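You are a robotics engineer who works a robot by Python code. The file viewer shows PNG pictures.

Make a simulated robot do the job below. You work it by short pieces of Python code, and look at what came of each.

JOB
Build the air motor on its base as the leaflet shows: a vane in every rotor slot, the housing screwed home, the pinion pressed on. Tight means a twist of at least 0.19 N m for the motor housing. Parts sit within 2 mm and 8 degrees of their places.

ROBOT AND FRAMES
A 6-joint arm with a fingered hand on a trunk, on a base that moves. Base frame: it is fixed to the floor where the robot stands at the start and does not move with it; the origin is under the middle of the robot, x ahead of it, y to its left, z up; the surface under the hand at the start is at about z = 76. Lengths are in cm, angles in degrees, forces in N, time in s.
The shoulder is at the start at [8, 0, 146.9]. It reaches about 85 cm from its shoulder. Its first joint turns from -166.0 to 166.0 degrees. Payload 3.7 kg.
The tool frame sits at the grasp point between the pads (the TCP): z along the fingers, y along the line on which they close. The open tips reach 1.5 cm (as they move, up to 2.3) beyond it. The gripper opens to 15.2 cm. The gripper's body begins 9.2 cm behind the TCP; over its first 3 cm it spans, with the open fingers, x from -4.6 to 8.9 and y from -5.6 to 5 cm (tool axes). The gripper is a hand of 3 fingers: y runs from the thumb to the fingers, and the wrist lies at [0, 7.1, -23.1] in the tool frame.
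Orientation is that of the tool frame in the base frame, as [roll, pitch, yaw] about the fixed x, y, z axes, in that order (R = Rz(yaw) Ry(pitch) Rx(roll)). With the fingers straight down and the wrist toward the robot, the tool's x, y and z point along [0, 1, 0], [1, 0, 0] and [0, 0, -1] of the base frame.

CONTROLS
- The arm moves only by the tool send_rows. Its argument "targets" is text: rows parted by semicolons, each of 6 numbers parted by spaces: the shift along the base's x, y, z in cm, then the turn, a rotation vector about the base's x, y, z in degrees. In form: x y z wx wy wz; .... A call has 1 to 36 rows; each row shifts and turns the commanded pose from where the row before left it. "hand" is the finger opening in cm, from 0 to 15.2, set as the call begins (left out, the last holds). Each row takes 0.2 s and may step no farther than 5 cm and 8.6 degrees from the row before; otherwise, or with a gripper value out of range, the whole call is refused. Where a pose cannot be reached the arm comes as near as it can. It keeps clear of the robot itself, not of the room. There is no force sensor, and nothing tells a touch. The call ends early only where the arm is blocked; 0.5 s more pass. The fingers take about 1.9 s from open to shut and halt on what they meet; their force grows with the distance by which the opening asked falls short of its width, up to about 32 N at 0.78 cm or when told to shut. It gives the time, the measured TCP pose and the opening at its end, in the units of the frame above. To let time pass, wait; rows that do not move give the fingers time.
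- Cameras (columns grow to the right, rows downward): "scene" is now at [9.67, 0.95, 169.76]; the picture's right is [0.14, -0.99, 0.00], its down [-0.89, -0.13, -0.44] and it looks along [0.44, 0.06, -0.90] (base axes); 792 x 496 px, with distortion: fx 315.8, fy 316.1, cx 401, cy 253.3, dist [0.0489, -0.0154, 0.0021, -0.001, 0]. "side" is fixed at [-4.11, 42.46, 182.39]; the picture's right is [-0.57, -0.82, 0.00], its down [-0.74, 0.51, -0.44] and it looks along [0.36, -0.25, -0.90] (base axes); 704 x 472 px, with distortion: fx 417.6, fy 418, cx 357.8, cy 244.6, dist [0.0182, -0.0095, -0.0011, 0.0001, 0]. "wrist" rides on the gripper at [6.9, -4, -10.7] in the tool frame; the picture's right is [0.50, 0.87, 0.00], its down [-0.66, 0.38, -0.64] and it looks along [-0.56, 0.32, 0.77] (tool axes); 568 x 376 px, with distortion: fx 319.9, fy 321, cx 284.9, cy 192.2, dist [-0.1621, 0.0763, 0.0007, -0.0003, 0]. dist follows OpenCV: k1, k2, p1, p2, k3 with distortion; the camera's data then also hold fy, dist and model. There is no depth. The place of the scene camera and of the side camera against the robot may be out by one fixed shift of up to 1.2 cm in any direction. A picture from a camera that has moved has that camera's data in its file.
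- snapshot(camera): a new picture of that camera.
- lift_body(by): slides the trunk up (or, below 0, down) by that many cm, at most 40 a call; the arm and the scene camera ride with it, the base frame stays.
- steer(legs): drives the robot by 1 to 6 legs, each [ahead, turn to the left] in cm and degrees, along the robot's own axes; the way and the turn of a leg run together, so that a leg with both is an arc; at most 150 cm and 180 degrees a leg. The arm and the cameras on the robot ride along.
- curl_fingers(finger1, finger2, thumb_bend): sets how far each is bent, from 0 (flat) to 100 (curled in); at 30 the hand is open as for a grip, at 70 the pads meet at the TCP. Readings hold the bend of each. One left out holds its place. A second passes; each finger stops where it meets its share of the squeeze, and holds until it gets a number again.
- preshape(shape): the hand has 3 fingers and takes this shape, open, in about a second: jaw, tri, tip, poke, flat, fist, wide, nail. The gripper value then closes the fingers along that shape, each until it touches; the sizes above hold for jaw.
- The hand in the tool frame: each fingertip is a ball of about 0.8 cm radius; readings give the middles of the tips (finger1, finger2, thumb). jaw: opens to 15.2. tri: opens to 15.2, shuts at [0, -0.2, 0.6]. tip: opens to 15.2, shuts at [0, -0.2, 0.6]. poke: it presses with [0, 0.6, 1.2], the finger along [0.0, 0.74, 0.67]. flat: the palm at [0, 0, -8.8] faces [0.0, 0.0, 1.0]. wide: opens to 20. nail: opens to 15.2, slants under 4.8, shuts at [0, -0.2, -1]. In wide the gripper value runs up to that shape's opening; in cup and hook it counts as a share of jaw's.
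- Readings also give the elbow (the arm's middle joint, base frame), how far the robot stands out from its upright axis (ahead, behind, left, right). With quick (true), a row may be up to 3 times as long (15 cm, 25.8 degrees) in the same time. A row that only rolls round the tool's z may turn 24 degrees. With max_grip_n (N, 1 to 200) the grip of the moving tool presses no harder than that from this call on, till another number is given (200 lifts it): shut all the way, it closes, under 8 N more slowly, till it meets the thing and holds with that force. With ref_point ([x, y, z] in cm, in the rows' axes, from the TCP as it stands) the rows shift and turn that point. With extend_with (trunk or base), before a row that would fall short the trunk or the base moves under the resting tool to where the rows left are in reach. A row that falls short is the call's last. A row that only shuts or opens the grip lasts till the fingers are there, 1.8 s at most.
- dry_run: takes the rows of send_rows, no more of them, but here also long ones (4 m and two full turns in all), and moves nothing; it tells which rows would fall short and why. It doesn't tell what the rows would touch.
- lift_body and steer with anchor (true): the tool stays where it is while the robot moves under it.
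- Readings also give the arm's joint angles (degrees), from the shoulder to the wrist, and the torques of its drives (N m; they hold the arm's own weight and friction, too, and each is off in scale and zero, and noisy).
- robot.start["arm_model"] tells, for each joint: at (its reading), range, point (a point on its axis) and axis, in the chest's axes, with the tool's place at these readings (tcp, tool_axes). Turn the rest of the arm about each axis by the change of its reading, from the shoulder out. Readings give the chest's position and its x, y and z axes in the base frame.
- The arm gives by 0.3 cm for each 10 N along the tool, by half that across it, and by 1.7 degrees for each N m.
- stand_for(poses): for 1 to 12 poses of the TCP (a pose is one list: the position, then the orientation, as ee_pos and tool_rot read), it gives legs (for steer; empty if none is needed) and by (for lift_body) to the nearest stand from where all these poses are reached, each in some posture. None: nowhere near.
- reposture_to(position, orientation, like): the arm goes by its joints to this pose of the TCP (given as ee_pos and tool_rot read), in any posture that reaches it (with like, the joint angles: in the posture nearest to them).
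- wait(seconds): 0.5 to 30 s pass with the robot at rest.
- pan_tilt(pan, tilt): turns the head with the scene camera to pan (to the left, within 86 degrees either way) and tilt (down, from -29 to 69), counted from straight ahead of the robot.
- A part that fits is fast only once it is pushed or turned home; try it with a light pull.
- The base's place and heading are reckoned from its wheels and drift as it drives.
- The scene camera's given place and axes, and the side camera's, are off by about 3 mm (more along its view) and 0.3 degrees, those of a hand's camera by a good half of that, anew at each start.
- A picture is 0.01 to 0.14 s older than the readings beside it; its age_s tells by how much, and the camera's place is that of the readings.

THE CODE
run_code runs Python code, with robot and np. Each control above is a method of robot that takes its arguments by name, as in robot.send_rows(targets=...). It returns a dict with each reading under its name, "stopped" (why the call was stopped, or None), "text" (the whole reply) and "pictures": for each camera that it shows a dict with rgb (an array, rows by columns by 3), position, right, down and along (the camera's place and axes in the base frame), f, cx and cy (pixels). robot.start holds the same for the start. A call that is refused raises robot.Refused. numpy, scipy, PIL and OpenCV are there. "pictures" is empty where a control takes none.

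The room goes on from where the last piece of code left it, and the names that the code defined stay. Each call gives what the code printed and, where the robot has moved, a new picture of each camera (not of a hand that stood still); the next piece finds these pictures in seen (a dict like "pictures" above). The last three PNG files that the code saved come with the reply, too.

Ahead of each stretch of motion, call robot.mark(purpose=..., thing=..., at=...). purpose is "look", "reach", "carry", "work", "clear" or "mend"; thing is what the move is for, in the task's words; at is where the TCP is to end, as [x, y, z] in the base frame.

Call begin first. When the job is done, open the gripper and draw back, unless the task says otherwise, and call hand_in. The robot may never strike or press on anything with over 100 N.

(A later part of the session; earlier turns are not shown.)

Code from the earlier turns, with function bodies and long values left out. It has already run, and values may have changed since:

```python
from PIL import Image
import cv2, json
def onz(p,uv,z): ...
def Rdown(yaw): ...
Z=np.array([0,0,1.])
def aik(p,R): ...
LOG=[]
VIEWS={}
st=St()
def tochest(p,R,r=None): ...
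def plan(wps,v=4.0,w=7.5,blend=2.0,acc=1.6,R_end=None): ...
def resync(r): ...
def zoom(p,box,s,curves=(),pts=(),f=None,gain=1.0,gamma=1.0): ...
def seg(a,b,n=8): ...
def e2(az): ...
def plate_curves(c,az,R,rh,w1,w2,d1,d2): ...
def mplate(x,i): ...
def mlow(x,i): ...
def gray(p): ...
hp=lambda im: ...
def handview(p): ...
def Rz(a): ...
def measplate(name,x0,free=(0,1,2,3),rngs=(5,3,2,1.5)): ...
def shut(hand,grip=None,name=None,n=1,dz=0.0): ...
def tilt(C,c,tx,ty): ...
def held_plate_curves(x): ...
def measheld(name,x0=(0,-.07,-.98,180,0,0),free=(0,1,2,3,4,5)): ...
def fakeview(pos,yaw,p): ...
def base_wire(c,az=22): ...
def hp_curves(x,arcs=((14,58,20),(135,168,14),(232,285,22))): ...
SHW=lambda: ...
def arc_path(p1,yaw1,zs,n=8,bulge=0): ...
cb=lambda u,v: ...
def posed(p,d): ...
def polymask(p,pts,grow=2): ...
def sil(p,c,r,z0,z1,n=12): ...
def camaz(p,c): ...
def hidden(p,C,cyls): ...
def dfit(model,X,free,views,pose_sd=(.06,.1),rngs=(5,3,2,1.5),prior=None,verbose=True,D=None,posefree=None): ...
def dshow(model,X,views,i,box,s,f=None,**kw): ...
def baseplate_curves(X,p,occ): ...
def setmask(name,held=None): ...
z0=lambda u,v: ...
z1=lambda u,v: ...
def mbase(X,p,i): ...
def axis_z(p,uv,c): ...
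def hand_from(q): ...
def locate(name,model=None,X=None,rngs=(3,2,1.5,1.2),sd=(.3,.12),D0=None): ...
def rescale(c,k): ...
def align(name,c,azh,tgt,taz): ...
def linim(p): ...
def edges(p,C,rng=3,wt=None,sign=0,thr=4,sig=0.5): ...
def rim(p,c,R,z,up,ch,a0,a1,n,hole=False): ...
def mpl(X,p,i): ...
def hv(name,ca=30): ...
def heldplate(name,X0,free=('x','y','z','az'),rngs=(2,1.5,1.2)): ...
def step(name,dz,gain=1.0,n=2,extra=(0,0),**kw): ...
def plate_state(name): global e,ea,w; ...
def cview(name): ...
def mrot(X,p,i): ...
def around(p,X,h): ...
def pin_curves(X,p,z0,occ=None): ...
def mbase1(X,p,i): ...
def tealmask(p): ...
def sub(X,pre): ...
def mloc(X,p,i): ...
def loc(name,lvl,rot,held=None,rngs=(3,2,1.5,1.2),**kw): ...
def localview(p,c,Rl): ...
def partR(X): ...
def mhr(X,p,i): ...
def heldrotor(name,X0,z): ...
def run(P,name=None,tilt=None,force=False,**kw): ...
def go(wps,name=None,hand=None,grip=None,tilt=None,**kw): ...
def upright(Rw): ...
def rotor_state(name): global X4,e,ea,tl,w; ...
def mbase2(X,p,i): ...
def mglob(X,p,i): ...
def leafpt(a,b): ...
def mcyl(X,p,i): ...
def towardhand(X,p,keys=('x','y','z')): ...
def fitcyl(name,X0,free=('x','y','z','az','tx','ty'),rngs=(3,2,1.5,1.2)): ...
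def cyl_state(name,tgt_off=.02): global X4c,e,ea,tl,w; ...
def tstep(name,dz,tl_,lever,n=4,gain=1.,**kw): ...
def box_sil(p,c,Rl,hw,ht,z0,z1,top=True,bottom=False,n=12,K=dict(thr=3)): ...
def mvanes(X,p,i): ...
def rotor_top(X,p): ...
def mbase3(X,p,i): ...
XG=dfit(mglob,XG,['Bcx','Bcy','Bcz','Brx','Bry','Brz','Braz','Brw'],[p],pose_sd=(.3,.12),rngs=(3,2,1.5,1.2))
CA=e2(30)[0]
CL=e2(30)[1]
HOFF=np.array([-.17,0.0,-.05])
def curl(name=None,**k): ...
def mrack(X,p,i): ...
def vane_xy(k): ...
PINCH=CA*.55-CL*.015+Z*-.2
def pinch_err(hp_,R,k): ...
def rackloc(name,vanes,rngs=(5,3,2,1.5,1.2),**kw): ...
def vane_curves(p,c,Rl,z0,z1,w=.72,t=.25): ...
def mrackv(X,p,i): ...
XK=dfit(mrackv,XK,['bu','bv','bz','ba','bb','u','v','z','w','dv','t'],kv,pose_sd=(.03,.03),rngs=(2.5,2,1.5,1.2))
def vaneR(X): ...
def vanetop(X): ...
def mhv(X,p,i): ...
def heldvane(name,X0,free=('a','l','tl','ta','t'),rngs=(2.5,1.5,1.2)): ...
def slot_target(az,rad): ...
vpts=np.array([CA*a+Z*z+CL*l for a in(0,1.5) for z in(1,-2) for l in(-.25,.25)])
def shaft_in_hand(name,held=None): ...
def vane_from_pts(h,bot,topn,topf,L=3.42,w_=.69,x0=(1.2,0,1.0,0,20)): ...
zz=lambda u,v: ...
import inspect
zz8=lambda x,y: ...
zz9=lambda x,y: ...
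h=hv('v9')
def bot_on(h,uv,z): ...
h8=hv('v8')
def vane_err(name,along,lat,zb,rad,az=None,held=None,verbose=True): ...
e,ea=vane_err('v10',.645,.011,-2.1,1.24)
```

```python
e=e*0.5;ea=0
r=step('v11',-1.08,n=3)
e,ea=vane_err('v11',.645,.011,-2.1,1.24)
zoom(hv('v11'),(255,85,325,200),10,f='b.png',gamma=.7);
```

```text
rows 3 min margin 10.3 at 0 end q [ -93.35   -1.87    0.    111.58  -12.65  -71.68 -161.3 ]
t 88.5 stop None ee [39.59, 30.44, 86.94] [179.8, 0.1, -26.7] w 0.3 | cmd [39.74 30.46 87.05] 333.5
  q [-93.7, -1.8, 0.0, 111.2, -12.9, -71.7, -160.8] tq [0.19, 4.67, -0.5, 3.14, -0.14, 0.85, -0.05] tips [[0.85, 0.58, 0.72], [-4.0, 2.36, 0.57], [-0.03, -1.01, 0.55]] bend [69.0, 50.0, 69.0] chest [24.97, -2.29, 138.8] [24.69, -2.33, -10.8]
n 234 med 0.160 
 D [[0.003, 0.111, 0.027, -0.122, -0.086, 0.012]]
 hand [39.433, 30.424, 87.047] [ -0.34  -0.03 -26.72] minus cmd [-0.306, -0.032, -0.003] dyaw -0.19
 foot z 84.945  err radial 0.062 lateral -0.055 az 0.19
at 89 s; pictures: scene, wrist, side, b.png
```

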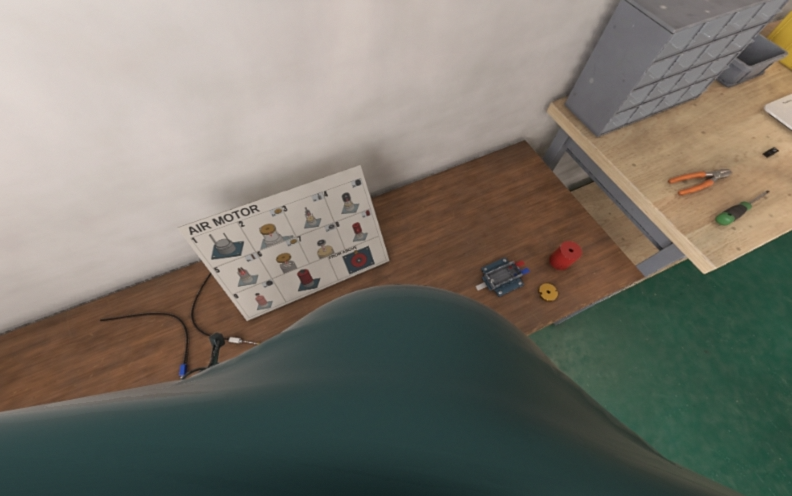

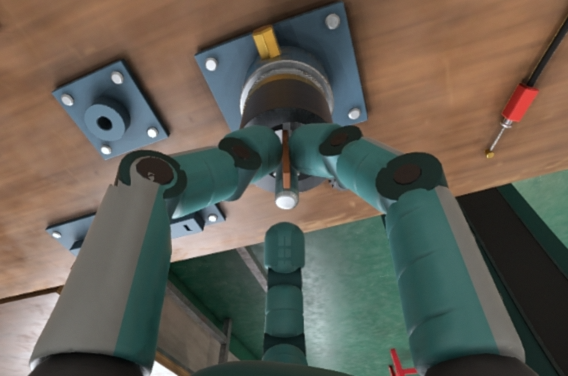

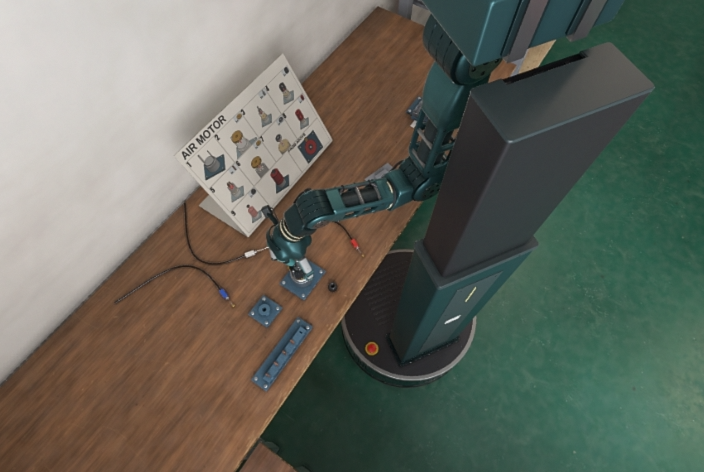

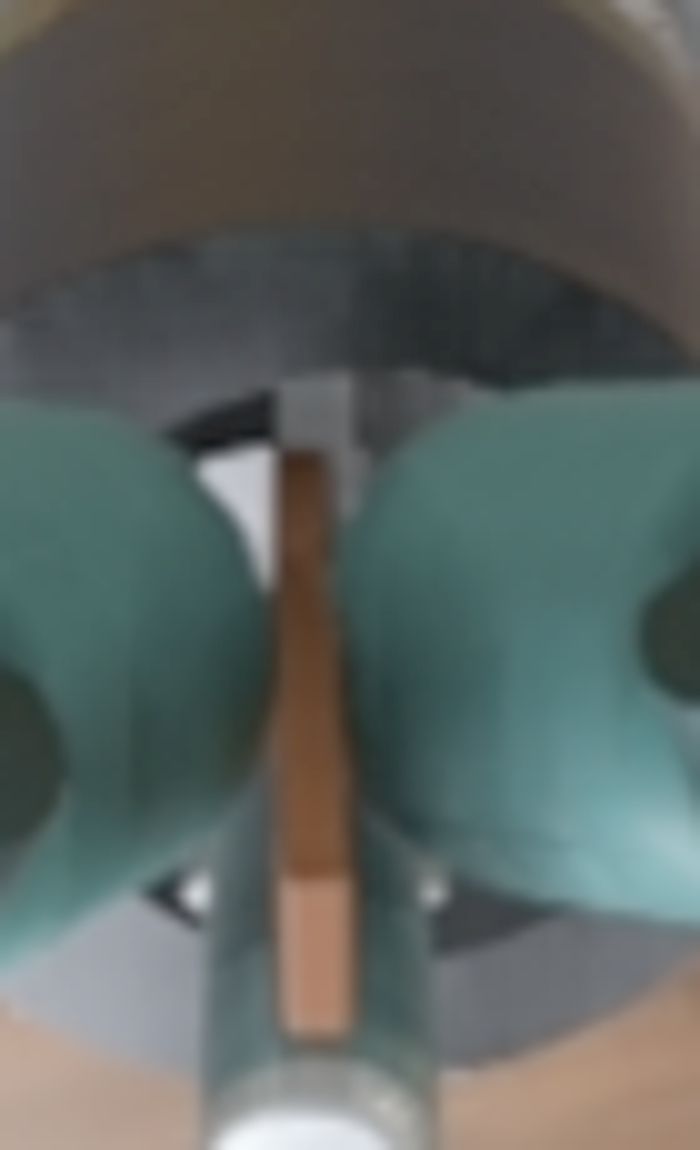

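```python
ims=[zoom(hv(n),(225,105,365,215),6,gamma=.7) for n in('v9','v10','v11')]
Image.fromarray(np.vstack(ims[1:])).save('a.png')
# shifts of finger patches
def shift(n1,n2,box):
    x0,y0,x1,y1=box;a=cv2.cvtColor(VIEWS[n1]['rgb'],cv2.COLOR_RGB2GRAY).astype(np.float32);b=cv2.cvtColor(VIEWS[n2]['rgb'],cv2.COLOR_RGB2GRAY).astype(np.float32)
    W=np.array([[1,0,x0],[0,1,y0]],np.float32);cc,W=cv2.findTransformECC(a[y0:y1,x0:x1],b,W,cv2.MOTION_TRANSLATION,(3,100,1e-6),None,1);return (W[:,2]-[x0,y0]).round(2),round(cc,2)
for n1,n2 in(('v8','v9'),('v9','v10'),('v10','v11')):
    print(n1,n2,'thumb',shift(n1,n2,(228,143,258,168)),'f1',shift(n1,n2,(318,133,348,153)),'thumb j',shift(n1,n2,(135,158,180,190)),'f1 j',shift(n1,n2,(385,160,430,195)))
for l in LOG[-6:]: print(l[0],l[3].get('joint_torques',l[3].get('joint torques')))
print(st.r.keys())
```

```text
v8 v9 thumb (array([0.08, 0.05]), 1.0) f1 (array([-0.03,  0.01]), 1.0) thumb j (array([-0.01, -0.  ]), 1.0) f1 j (array([-0.  ,  0.02]), 1.0)
v9 v10 thumb (array([-0.13, -0.08]), 1.0) f1 (array([0.01, 0.03]), 1.0) thumb j (array([ 0.  , -0.01]), 1.0) f1 j (array([-0.02, -0.01]), 1.0)
v10 v11 thumb (array([-0.  ,  0.01]), 1.0) f1 (array([0.02, 0.03]), 1.0) thumb j (array([ 0.02, -0.01]), 1.0) f1 j (array([0.  , 0.01]), 1.0)
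v6 [-0.1, 5.54, -0.46, 2.87, -0.15, 0.87, -0.07]
v7 [-0.41, 4.76, -0.54, 3.34, -0.24, 0.75, -0.01]
v8 [-0.32, 5.29, -0.43, 2.9, -0.27, 0.69, 0.01]
v9 [-0.16, 5.53, -0.5, 3.13, -0.13, 0.68, -0.05]
v10 [-0.18, 4.6, -0.38, 3.07, -0.22, 0.86, -0.01]
v11 [0.19, 4.67, -0.5, 3.14, -0.14, 0.85, -0.05]
dict_keys(['stopped', 'text', 'clock', 'ee_pos', 'tool_rot', 'gripper_width', 'shape', 'bend', 'fingertips', 'joint angles', 'joint torques', 'elbow', "joints allow a turn about the tool's z of", 'trunk travel left (down, up)', 'robot x, y, heading', 'stands out', 'chest position', 'chest axes', 'head pan, tilt', 'pictures'])
at 89 s; pictures: a.png
```

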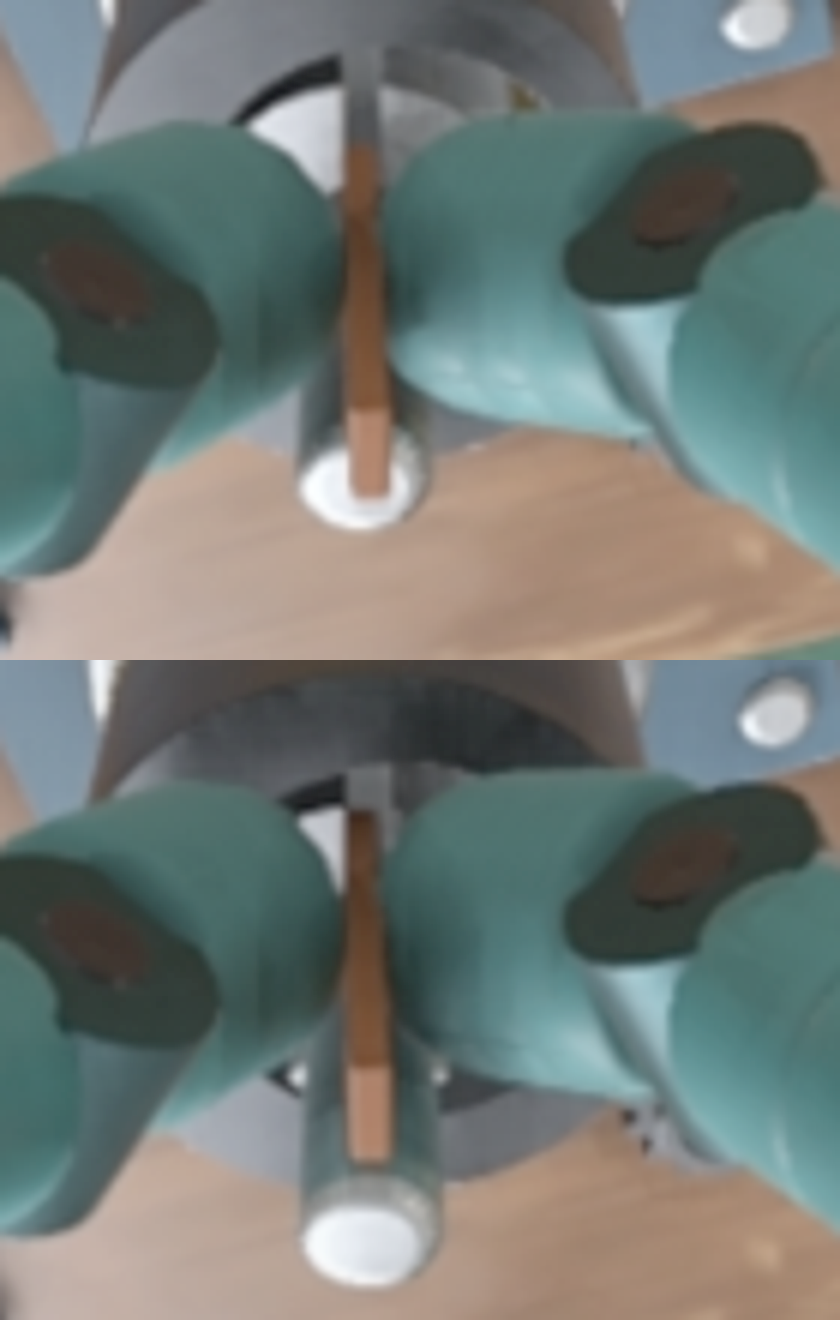

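```python
u,v=e2(3.5);e=u*0.02+v*-0.055;ea=0
r=step('v12',-0.18,n=2)
e,ea=vane_err('v12',.645,.011,-2.1,1.24)
zoom(hv('v12'),(262,105,308,160),20,f='b.png',gamma=.7);
```

```text
rows 2 min margin 10.7 at 0 end q [ -93.29   -2.01    0.    111.33  -12.64  -71.29 -161.26]
t 89.2 stop None ee [39.58, 30.32, 86.87] [179.8, 0.1, -26.7] w 0.3 | cmd [39.76 30.4  86.87] 333.5
  q [-93.6, -2.0, 0.0, 111.1, -12.9, -71.4, -160.7] tq [-0.24, 5.22, -0.47, 3.0, -0.22, 0.84, -0.01] tips [[0.85, 0.58, 0.72], [-4.0, 2.36, 0.57], [-0.03, -1.01, 0.55]] bend [69.0, 50.0, 69.0] chest [24.98, -2.3, 138.8] [24.69, -2.33, -10.8]
n 229 med 0.154 
 D [[-0.03, 0.048, -0.01, -0.089, -0.088, -0.008]]
 hand [39.443, 30.324, 86.881] [ -0.32   0.07 -26.8 ] minus cmd [-0.319, -0.078, 0.011] dyaw -0.27
 foot z 84.778  err radial 0.060 lateral 0.045 az 0.27
at 89 s; pictures: scene, wrist, side, b.png
```

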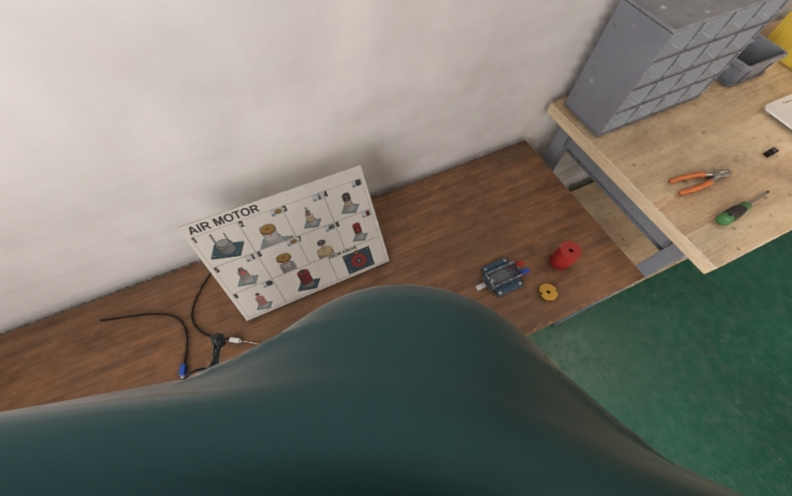

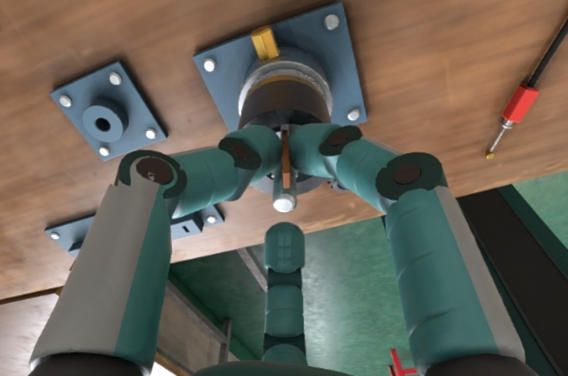

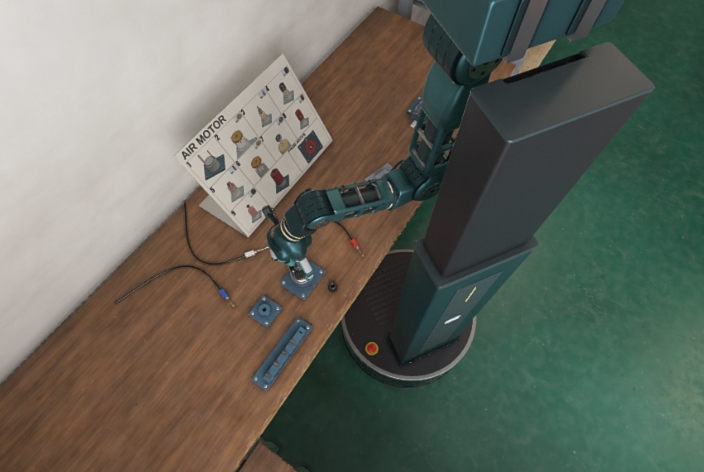

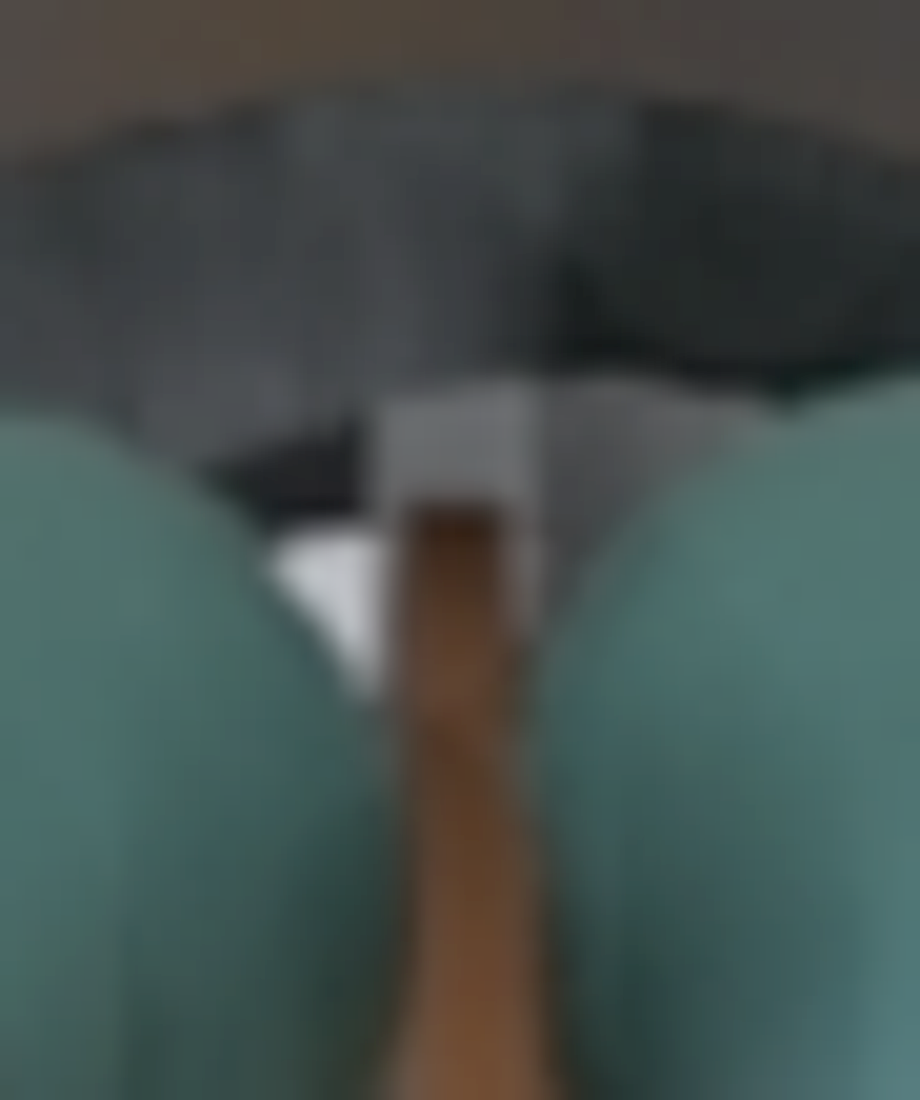

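```python
e=v*0.01;ea=0
r=step('v13',-0.36,n=2)
e,ea=vane_err('v13',.645,.011,-2.1,1.24)
Image.fromarray(np.hstack([zoom(hv(n),(262,105,308,200),11,gamma=.7) for n in('v12','v13')])).save('b.png')
```

```text
rows 2 min margin 10.9 at 0 end q [ -93.32   -2.11    0.    110.64  -12.71  -70.53 -161.06]
t 89.9 stop None ee [39.57, 30.28, 86.42] [179.7, 0.1, -26.7] w 0.3 | cmd [39.76 30.41 86.51] 333.5
  q [-93.6, -2.2, 0.0, 110.5, -12.9, -70.7, -160.5] tq [-0.15, 4.67, -0.56, 3.17, -0.24, 0.87, -0.01] tips [[0.85, 0.58, 0.72], [-4.0, 2.36, 0.57], [-0.03, -1.01, 0.55]] bend [69.0, 50.0, 69.0] chest [24.98, -2.29, 138.8] [24.69, -2.33, -10.8]
n 201 med 0.136 
 D [[0.062, 0.02, 0.048, 0.027, -0.125, -0.053]]
 hand [39.428, 30.222, 86.487] [ -0.32   0.05 -26.78] minus cmd [-0.333, -0.19, -0.023] dyaw -0.25
 foot z 84.385  err radial 0.081 lateral 0.146 az 0.25
at 90 s; pictures: scene, wrist, side, b.png
```

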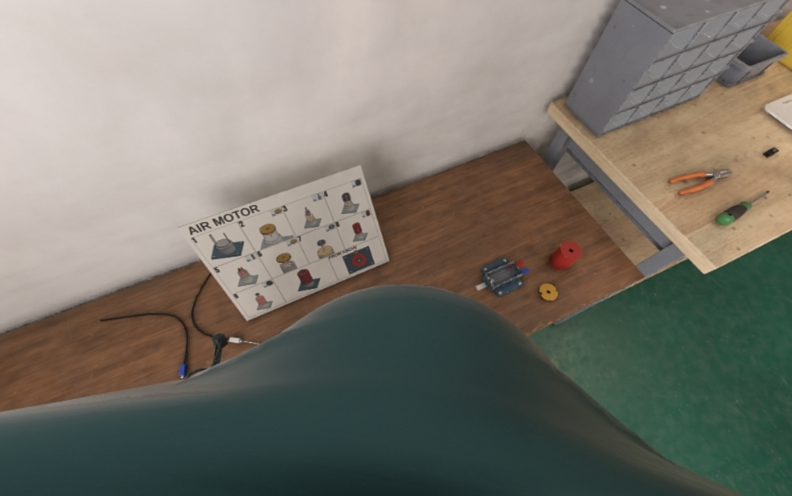

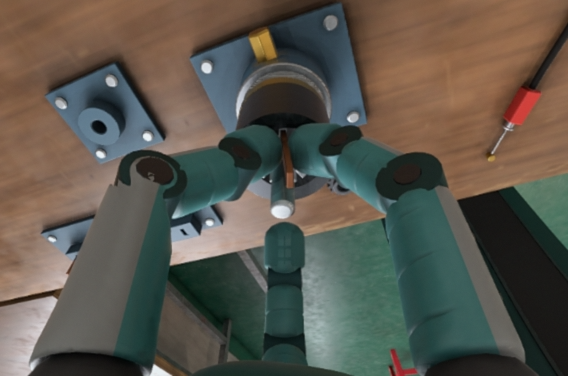

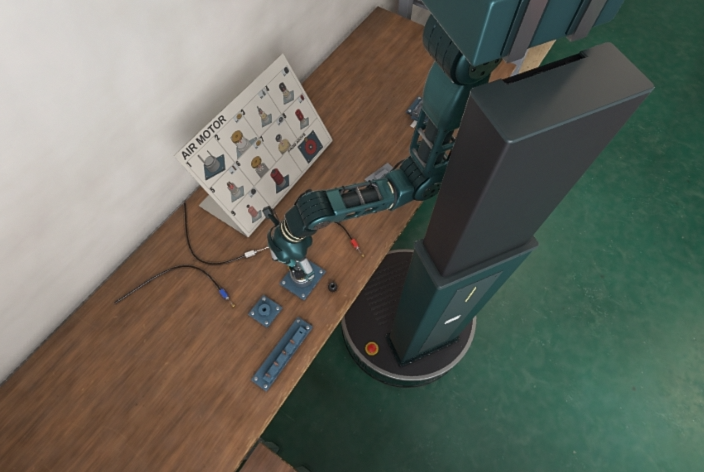

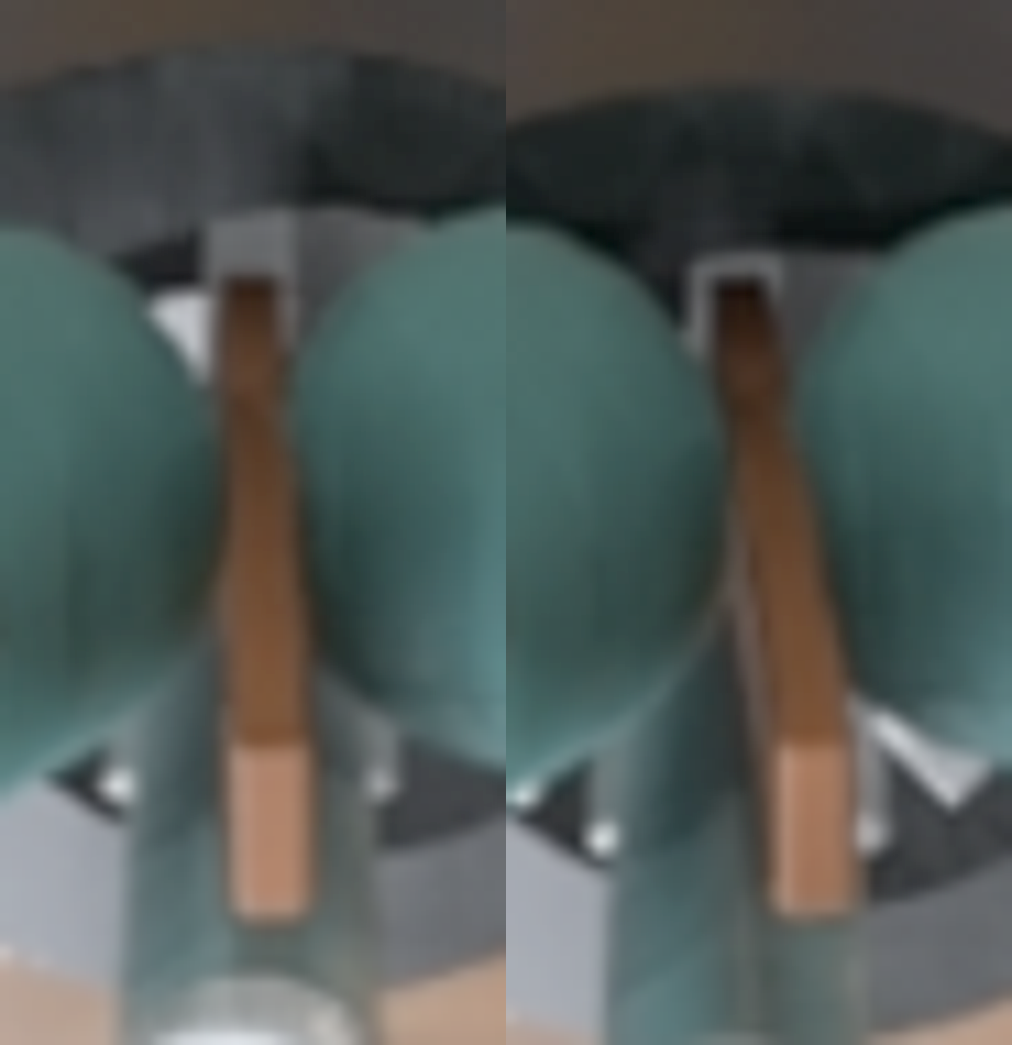

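```python
robot.mark(purpose='clear',thing='vane 1',at=[39.6,30.4,86.5])
r=curl('v14',finger1=68,thumb_bend=67.3)
Image.fromarray(np.hstack([zoom(hv(n),(255,105,315,220),9,gamma=.7) for n in('v13','v14')])).save('b.png')
```

```text
t 90.8 stop None ee [39.57, 30.3, 86.44] [179.8, 0.1, -26.7] w 0.79 | cmd [39.76 30.41 86.51] 333.5
  q [-93.6, -2.2, 0.0, 110.5, -12.9, -70.6, -160.5] tq [-0.24, 5.21, -0.55, 3.08, -0.23, 0.77, -0.03] tips [[1.12, 0.6, 0.76], [-4.0, 2.36, 0.57], [0.04, -1.44, 0.55]] bend [68.0, 50.0, 67.0] chest [24.97, -2.3, 138.8] [24.69, -2.33, -10.8]
at 91 s; pictures: scene, wrist, side, b.png
```

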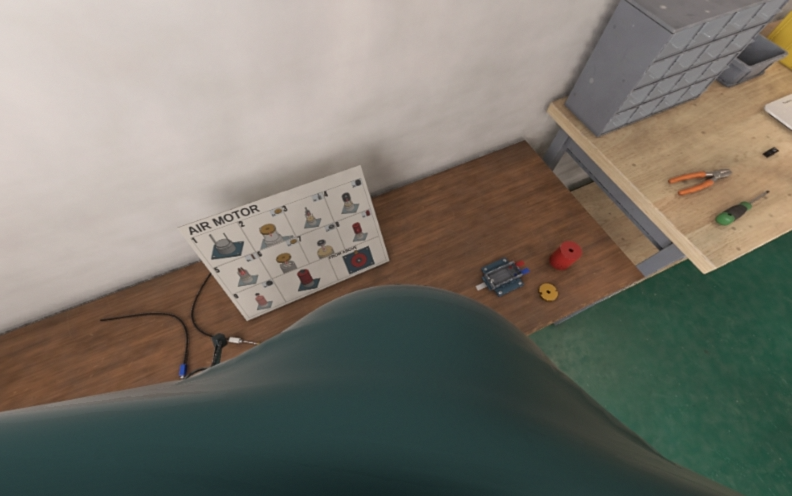

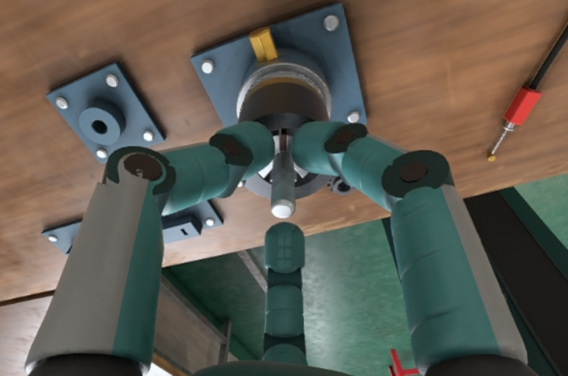

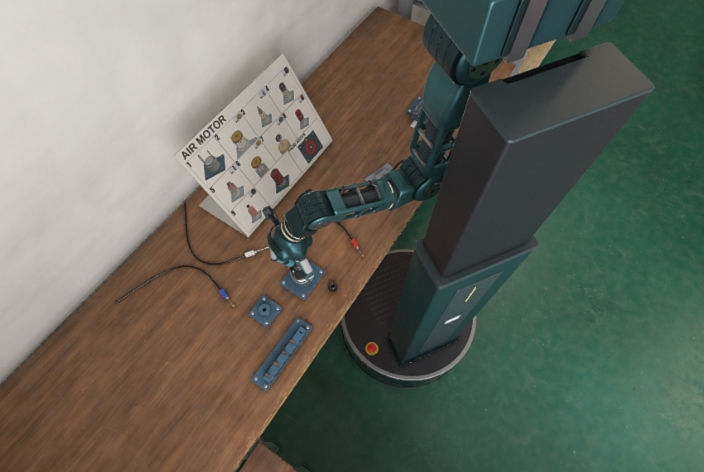

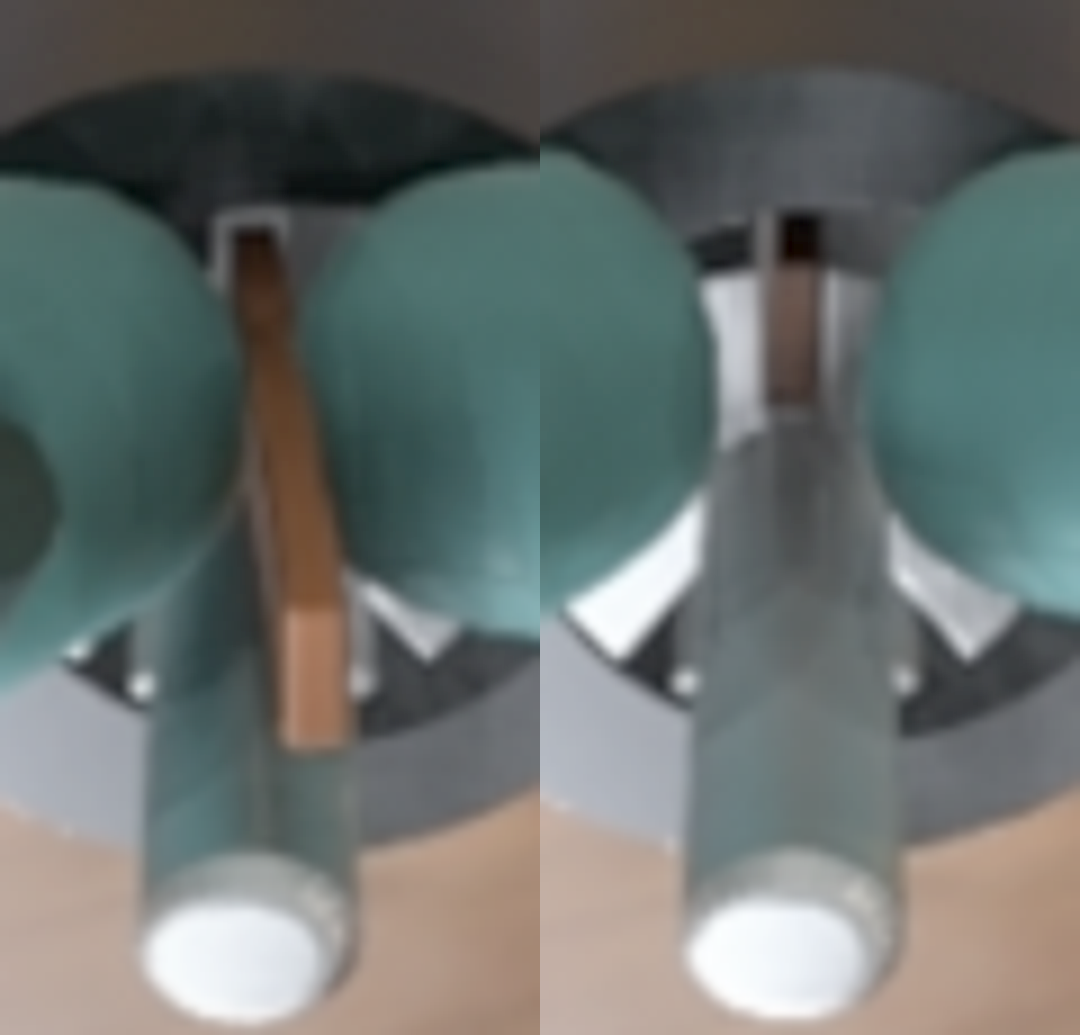

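```python
for l in LOG[-22:]: print(l[0],np.round(l[1],2),round(l[2],1),l[3]['ee_pos'],l[3]['bend'],l[3]['clock'], np.round(hand_from(VIEWS[l[0]]['q'])[0]-l[1],2) if l[0] in VIEWS and 'q' in VIEWS[l[0]] else '')
print(XK);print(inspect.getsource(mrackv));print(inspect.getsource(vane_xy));print(HOFF)
for k in range(5):
    R=Rz(352);p=vane_xy(k)+Z*XK['z']-R@PINCH
    print(k,p.round(2),[round(aik(*tochest(p+Z*dz,Rdown(352)))[1],1) for dz in(0,2,5,10)])
for z in (86.5,88,90,92,93,94):
    print(z,[round(aik(*tochest(slot_target(y+30,.55)+Z*z,Rdown(y)))[1],1) for y in(255,261.5,270,280,300,333.5,340)])
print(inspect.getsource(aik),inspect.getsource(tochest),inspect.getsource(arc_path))
```

```text
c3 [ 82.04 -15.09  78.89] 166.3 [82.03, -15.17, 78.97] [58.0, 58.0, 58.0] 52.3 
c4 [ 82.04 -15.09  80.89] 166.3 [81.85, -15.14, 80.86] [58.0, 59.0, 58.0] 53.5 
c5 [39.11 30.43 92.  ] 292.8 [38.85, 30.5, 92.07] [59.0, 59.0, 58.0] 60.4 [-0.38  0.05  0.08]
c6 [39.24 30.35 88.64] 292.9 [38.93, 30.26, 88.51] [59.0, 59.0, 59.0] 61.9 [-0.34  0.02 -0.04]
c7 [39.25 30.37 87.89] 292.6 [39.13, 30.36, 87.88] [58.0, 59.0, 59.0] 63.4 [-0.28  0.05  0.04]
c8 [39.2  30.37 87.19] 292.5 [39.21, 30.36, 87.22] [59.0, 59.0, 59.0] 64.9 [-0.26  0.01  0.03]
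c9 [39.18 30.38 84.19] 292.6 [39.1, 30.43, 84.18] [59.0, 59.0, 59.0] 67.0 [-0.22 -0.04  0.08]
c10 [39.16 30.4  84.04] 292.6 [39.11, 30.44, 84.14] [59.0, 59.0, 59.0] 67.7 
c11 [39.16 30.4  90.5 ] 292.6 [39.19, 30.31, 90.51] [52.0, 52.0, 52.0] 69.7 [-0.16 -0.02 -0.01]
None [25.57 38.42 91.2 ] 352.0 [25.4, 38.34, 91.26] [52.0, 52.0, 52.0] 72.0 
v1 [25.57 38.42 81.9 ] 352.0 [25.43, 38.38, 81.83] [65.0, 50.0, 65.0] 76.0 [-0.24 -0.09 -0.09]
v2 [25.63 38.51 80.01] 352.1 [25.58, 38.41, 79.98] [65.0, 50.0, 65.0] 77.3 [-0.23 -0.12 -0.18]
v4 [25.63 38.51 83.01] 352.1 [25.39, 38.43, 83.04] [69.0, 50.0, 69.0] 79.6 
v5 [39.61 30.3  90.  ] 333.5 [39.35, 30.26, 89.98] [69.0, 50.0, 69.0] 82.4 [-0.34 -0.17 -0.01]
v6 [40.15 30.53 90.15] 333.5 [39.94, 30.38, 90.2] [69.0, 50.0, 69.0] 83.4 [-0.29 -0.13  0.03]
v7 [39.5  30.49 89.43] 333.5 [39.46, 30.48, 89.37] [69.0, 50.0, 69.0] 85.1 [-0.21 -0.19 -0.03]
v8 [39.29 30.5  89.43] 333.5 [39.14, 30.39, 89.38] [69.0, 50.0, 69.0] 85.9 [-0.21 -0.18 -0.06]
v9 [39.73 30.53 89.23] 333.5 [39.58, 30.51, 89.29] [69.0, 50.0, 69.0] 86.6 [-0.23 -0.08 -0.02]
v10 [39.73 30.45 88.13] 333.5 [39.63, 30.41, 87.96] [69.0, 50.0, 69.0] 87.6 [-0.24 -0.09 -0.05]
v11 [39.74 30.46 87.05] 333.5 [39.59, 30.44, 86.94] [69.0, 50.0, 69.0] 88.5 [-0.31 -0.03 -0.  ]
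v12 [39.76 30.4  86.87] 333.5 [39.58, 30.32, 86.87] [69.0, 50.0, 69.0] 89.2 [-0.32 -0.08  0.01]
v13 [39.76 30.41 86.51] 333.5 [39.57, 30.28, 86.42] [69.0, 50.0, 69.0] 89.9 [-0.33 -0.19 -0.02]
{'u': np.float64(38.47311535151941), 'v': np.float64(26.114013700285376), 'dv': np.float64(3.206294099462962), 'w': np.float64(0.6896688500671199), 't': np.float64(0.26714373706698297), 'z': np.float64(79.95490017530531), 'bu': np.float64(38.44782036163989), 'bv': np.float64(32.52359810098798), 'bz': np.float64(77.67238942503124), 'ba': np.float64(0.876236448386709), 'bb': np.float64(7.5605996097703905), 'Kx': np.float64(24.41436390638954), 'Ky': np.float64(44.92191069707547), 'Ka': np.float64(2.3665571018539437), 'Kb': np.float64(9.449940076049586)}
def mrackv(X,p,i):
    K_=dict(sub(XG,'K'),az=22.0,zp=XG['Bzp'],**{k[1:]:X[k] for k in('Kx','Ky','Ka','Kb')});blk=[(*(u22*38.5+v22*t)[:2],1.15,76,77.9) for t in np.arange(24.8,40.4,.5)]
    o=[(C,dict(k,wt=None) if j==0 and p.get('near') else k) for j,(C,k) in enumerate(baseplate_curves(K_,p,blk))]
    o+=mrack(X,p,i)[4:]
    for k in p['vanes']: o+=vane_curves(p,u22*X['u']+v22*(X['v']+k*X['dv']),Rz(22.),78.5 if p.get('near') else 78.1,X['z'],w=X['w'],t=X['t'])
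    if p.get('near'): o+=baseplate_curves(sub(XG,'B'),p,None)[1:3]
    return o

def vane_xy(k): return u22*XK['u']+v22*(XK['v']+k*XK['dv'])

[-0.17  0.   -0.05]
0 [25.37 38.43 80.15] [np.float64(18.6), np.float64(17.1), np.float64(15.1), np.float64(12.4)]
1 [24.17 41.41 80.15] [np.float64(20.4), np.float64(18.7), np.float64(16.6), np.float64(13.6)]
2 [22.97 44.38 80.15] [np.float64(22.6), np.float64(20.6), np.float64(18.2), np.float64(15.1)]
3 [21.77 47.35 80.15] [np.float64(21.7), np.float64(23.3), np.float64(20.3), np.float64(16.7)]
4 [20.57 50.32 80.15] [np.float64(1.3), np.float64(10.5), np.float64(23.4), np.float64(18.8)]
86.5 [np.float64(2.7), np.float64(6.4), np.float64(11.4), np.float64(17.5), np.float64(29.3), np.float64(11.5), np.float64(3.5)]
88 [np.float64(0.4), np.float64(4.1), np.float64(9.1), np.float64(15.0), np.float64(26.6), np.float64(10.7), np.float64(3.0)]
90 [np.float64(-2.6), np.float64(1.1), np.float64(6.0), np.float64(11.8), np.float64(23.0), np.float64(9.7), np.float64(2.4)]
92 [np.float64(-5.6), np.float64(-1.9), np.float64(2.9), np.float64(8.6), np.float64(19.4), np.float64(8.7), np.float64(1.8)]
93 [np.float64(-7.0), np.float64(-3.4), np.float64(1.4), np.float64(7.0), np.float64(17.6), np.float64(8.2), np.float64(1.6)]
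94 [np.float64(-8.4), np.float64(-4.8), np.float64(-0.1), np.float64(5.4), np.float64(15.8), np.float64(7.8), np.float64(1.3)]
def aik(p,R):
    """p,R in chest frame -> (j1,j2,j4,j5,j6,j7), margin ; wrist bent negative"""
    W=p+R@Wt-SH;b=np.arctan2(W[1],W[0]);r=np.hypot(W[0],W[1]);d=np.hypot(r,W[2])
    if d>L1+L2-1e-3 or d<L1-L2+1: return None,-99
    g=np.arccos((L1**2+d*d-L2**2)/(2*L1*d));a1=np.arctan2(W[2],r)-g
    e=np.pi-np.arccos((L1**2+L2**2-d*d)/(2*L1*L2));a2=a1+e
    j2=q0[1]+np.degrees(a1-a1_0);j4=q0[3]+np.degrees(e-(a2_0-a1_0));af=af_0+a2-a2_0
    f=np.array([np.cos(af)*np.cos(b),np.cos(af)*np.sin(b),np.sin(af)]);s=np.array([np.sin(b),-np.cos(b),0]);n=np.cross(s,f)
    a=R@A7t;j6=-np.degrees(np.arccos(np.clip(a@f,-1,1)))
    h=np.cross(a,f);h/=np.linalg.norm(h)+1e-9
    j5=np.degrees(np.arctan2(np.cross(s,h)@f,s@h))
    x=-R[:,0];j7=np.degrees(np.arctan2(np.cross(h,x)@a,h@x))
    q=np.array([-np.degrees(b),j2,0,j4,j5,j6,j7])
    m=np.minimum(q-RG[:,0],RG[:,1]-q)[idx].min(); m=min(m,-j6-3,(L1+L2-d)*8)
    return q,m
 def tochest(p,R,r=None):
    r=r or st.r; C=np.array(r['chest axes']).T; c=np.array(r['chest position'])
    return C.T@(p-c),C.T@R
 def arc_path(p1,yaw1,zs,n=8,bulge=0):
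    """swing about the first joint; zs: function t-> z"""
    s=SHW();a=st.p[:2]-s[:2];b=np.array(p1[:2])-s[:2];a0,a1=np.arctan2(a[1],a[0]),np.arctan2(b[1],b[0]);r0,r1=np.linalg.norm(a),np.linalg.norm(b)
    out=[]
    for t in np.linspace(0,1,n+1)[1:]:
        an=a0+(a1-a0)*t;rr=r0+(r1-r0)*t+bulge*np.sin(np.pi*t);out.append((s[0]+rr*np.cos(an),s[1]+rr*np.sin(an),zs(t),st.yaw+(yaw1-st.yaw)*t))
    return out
at 91 s; pictures: none, as the robot has not moved
```

```python
PINCH=np.array([0.48,0.26,-0.1])
OFFR=np.array([-0.24,-0.10,-0.12])
def vane_pick_cmd(k): return vane_xy(k)+Z*XK['z']-Rz(352)@PINCH-OFFR
t=vane_pick_cmd(1);print(t)
robot.mark(purpose='reach',thing='vane 2',at=t.round(1).tolist())
W=[(st.p[0]+.15,st.p[1],91.8,st.yaw),(*(t[:2]*.55+st.p[:2]*.45),91,344),(t[0],t[1],86,352.1),(t[0],t[1],t[2]+1.75,352.1)]
P=plan(W,blend=1.6,v=3.5,acc=1.3);print(P.round(2))
r=run(P,'w1')
hp_,R=rackloc('w1',[1,2,3,4]);e,ea=pinch_err(hp_,R,1)
dshow(mrackv,XK,[VIEWS['w1']],0,(130,40,440,260),3.5,f='a.png');
```

```text
[24.42 41.51 80.17]
[[ 39.79  30.41  87.38 333.47]
 [ 39.85  30.41  89.51 333.47]
 [ 38.49  31.42  91.67 335.21]
 [ 35.76  33.36  91.41 338.56]
 [ 33.02  35.31  91.16 341.91]
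 [ 30.4   37.18  90.32 345.08]
 [ 28.04  38.88  88.63 347.84]
 [ 25.69  40.58  86.92 350.6 ]
 [ 24.42  41.51  84.42 352.1 ]
 [ 24.42  41.51  82.55 352.1 ]
 [ 24.42  41.51  81.92 352.1 ]]
rows 11 min margin 9.0 at 2 end q [-114.76   16.68    0.     76.3   -16.58  -56.17 -153.68]
t 93.4 stop None ee [24.28, 41.51, 81.86] [179.6, 0.0, -8.2] w 0.79 | cmd [24.42 41.51 81.92] 352.1
  q [-114.9, 17.0, 0.0, 75.5, -16.6, -56.1, -153.3] tq [-0.08, 8.73, -0.39, 3.39, -0.3, 0.81, 0.01] tips [[1.12, 0.6, 0.76], [-4.0, 2.36, 0.57], [0.04, -1.44, 0.55]] bend [68.0, 50.0, 67.0] chest [24.96, -2.28, 138.8] [24.69, -2.33, -10.8]
n 255 med 0.159 
 D [[-0.051, 0.029, -0.04, -0.01, 0.008, -0.034]]
 hand [24.163, 41.394, 81.733] [-0.54  0.2  -8.13] minus cmd [-0.254, -0.113, -0.192] dyaw -0.23
 vane top in hand: along 0.577 lat 0.004 z -1.774 move [ 0.01  0.01 -1.67] az err 0.13
at 93 s; pictures: scene, wrist, side, a.png
```

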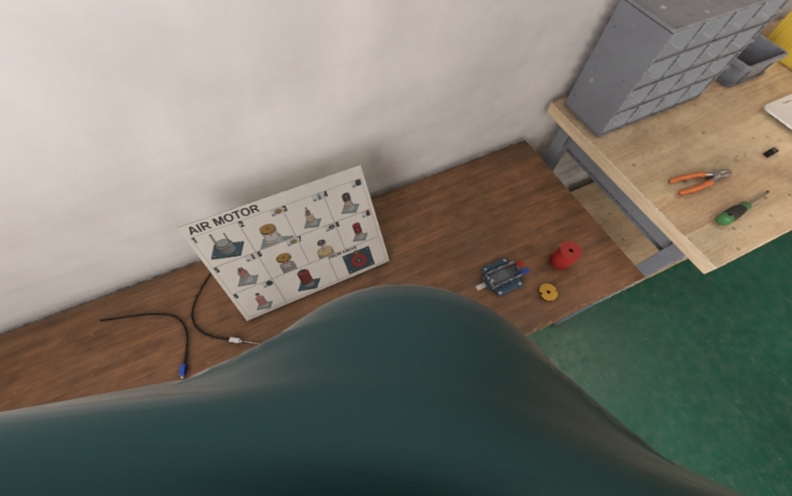

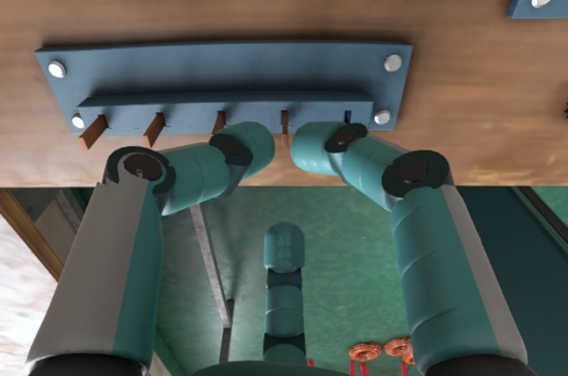

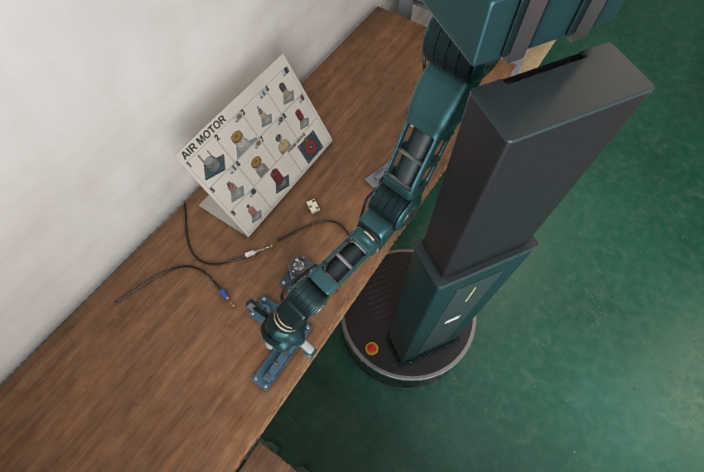

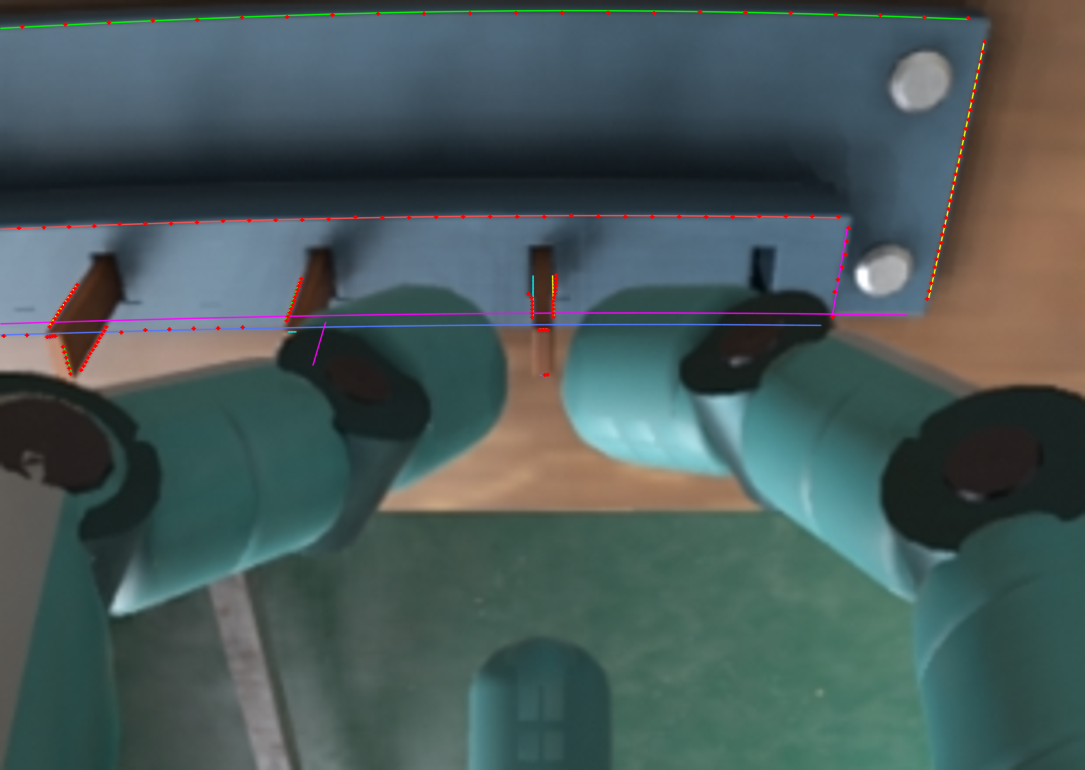

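```python
dz=e[2];e=e*[1,1,0];ea=0
r=step('w2',dz,n=3)
hp_,R=rackloc('w2',[1,2,3,4]);e,ea=pinch_err(hp_,R,1)
if np.abs(e[:2]).max()<.15 and abs(e[2])<.2:
    r=curl('w3',finger1=69.4,thumb_bend=69.4)
    hp_,R=rackloc('w3',[2,3,4]);e,ea=pinch_err(hp_,R,1)
    Image.fromarray(np.hstack([zoom(hv(n),(255,85,315,200),9,gamma=.7) for n in('w2','w3')])).save('b.png')
```

```text
rows 3 min margin 18.7 at 0 end q [-114.73   17.04    0.     72.12  -17.36  -52.49 -152.34]
t 94.4 stop None ee [24.35, 41.47, 80.21] [179.6, 0.0, -8.2] w 0.79 | cmd [24.43 41.52 80.25] 352.1
  q [-114.9, 17.3, 0.0, 71.7, -17.4, -52.7, -151.9] tq [-0.34, 8.67, -0.46, 3.22, -0.31, 0.8, 0.0] tips [[1.12, 0.6, 0.76], [-4.0, 2.36, 0.57], [0.04, -1.44, 0.55]] bend [68.0, 50.0, 67.0] chest [24.97, -2.28, 138.8] [24.69, -2.33, -10.8]
n 203 med 0.139 
 D [[0.093, 0.12, -0.058, 0.021, 0.012, -0.079]]
 hand [24.162, 41.384, 80.172] [-0.43  0.09 -8.13] minus cmd [-0.269, -0.138, -0.079] dyaw -0.23
 vane top in hand: along 0.569 lat 0.004 z -0.215 move [ 0.01  0.03 -0.12] az err 0.13
t 95.3 stop None ee [24.34, 41.44, 80.21] [179.8, 0.1, -8.1] w 0.32 | cmd [24.43 41.52 80.25] 352.1
  q [-114.9, 17.2, 0.0, 71.7, -17.4, -52.7, -151.9] tq [-0.19, 9.15, -0.4, 3.13, -0.25, 0.68, -0.02] tips [[0.94, 0.48, 0.71], [-4.0, 2.36, 0.57], [0.01, -1.01, 0.7]] bend [68.0, 50.0, 69.0] chest [24.97, -2.29, 138.8] [24.69, -2.33, -10.8]
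n 191 med 0.142 
 D [[0.084, 0.128, -0.067, -0.017, -0.019, -0.059]]
 hand [24.157, 41.355, 80.163] [-0.45  0.07 -8.11] minus cmd [-0.274, -0.167, -0.088] dyaw -0.21
 vane top in hand: along 0.585 lat 0.028 z -0.205 move [ 0.02  0.05 -0.1 ] az err 0.12
at 95 s; pictures: scene, wrist, side, b.png
```

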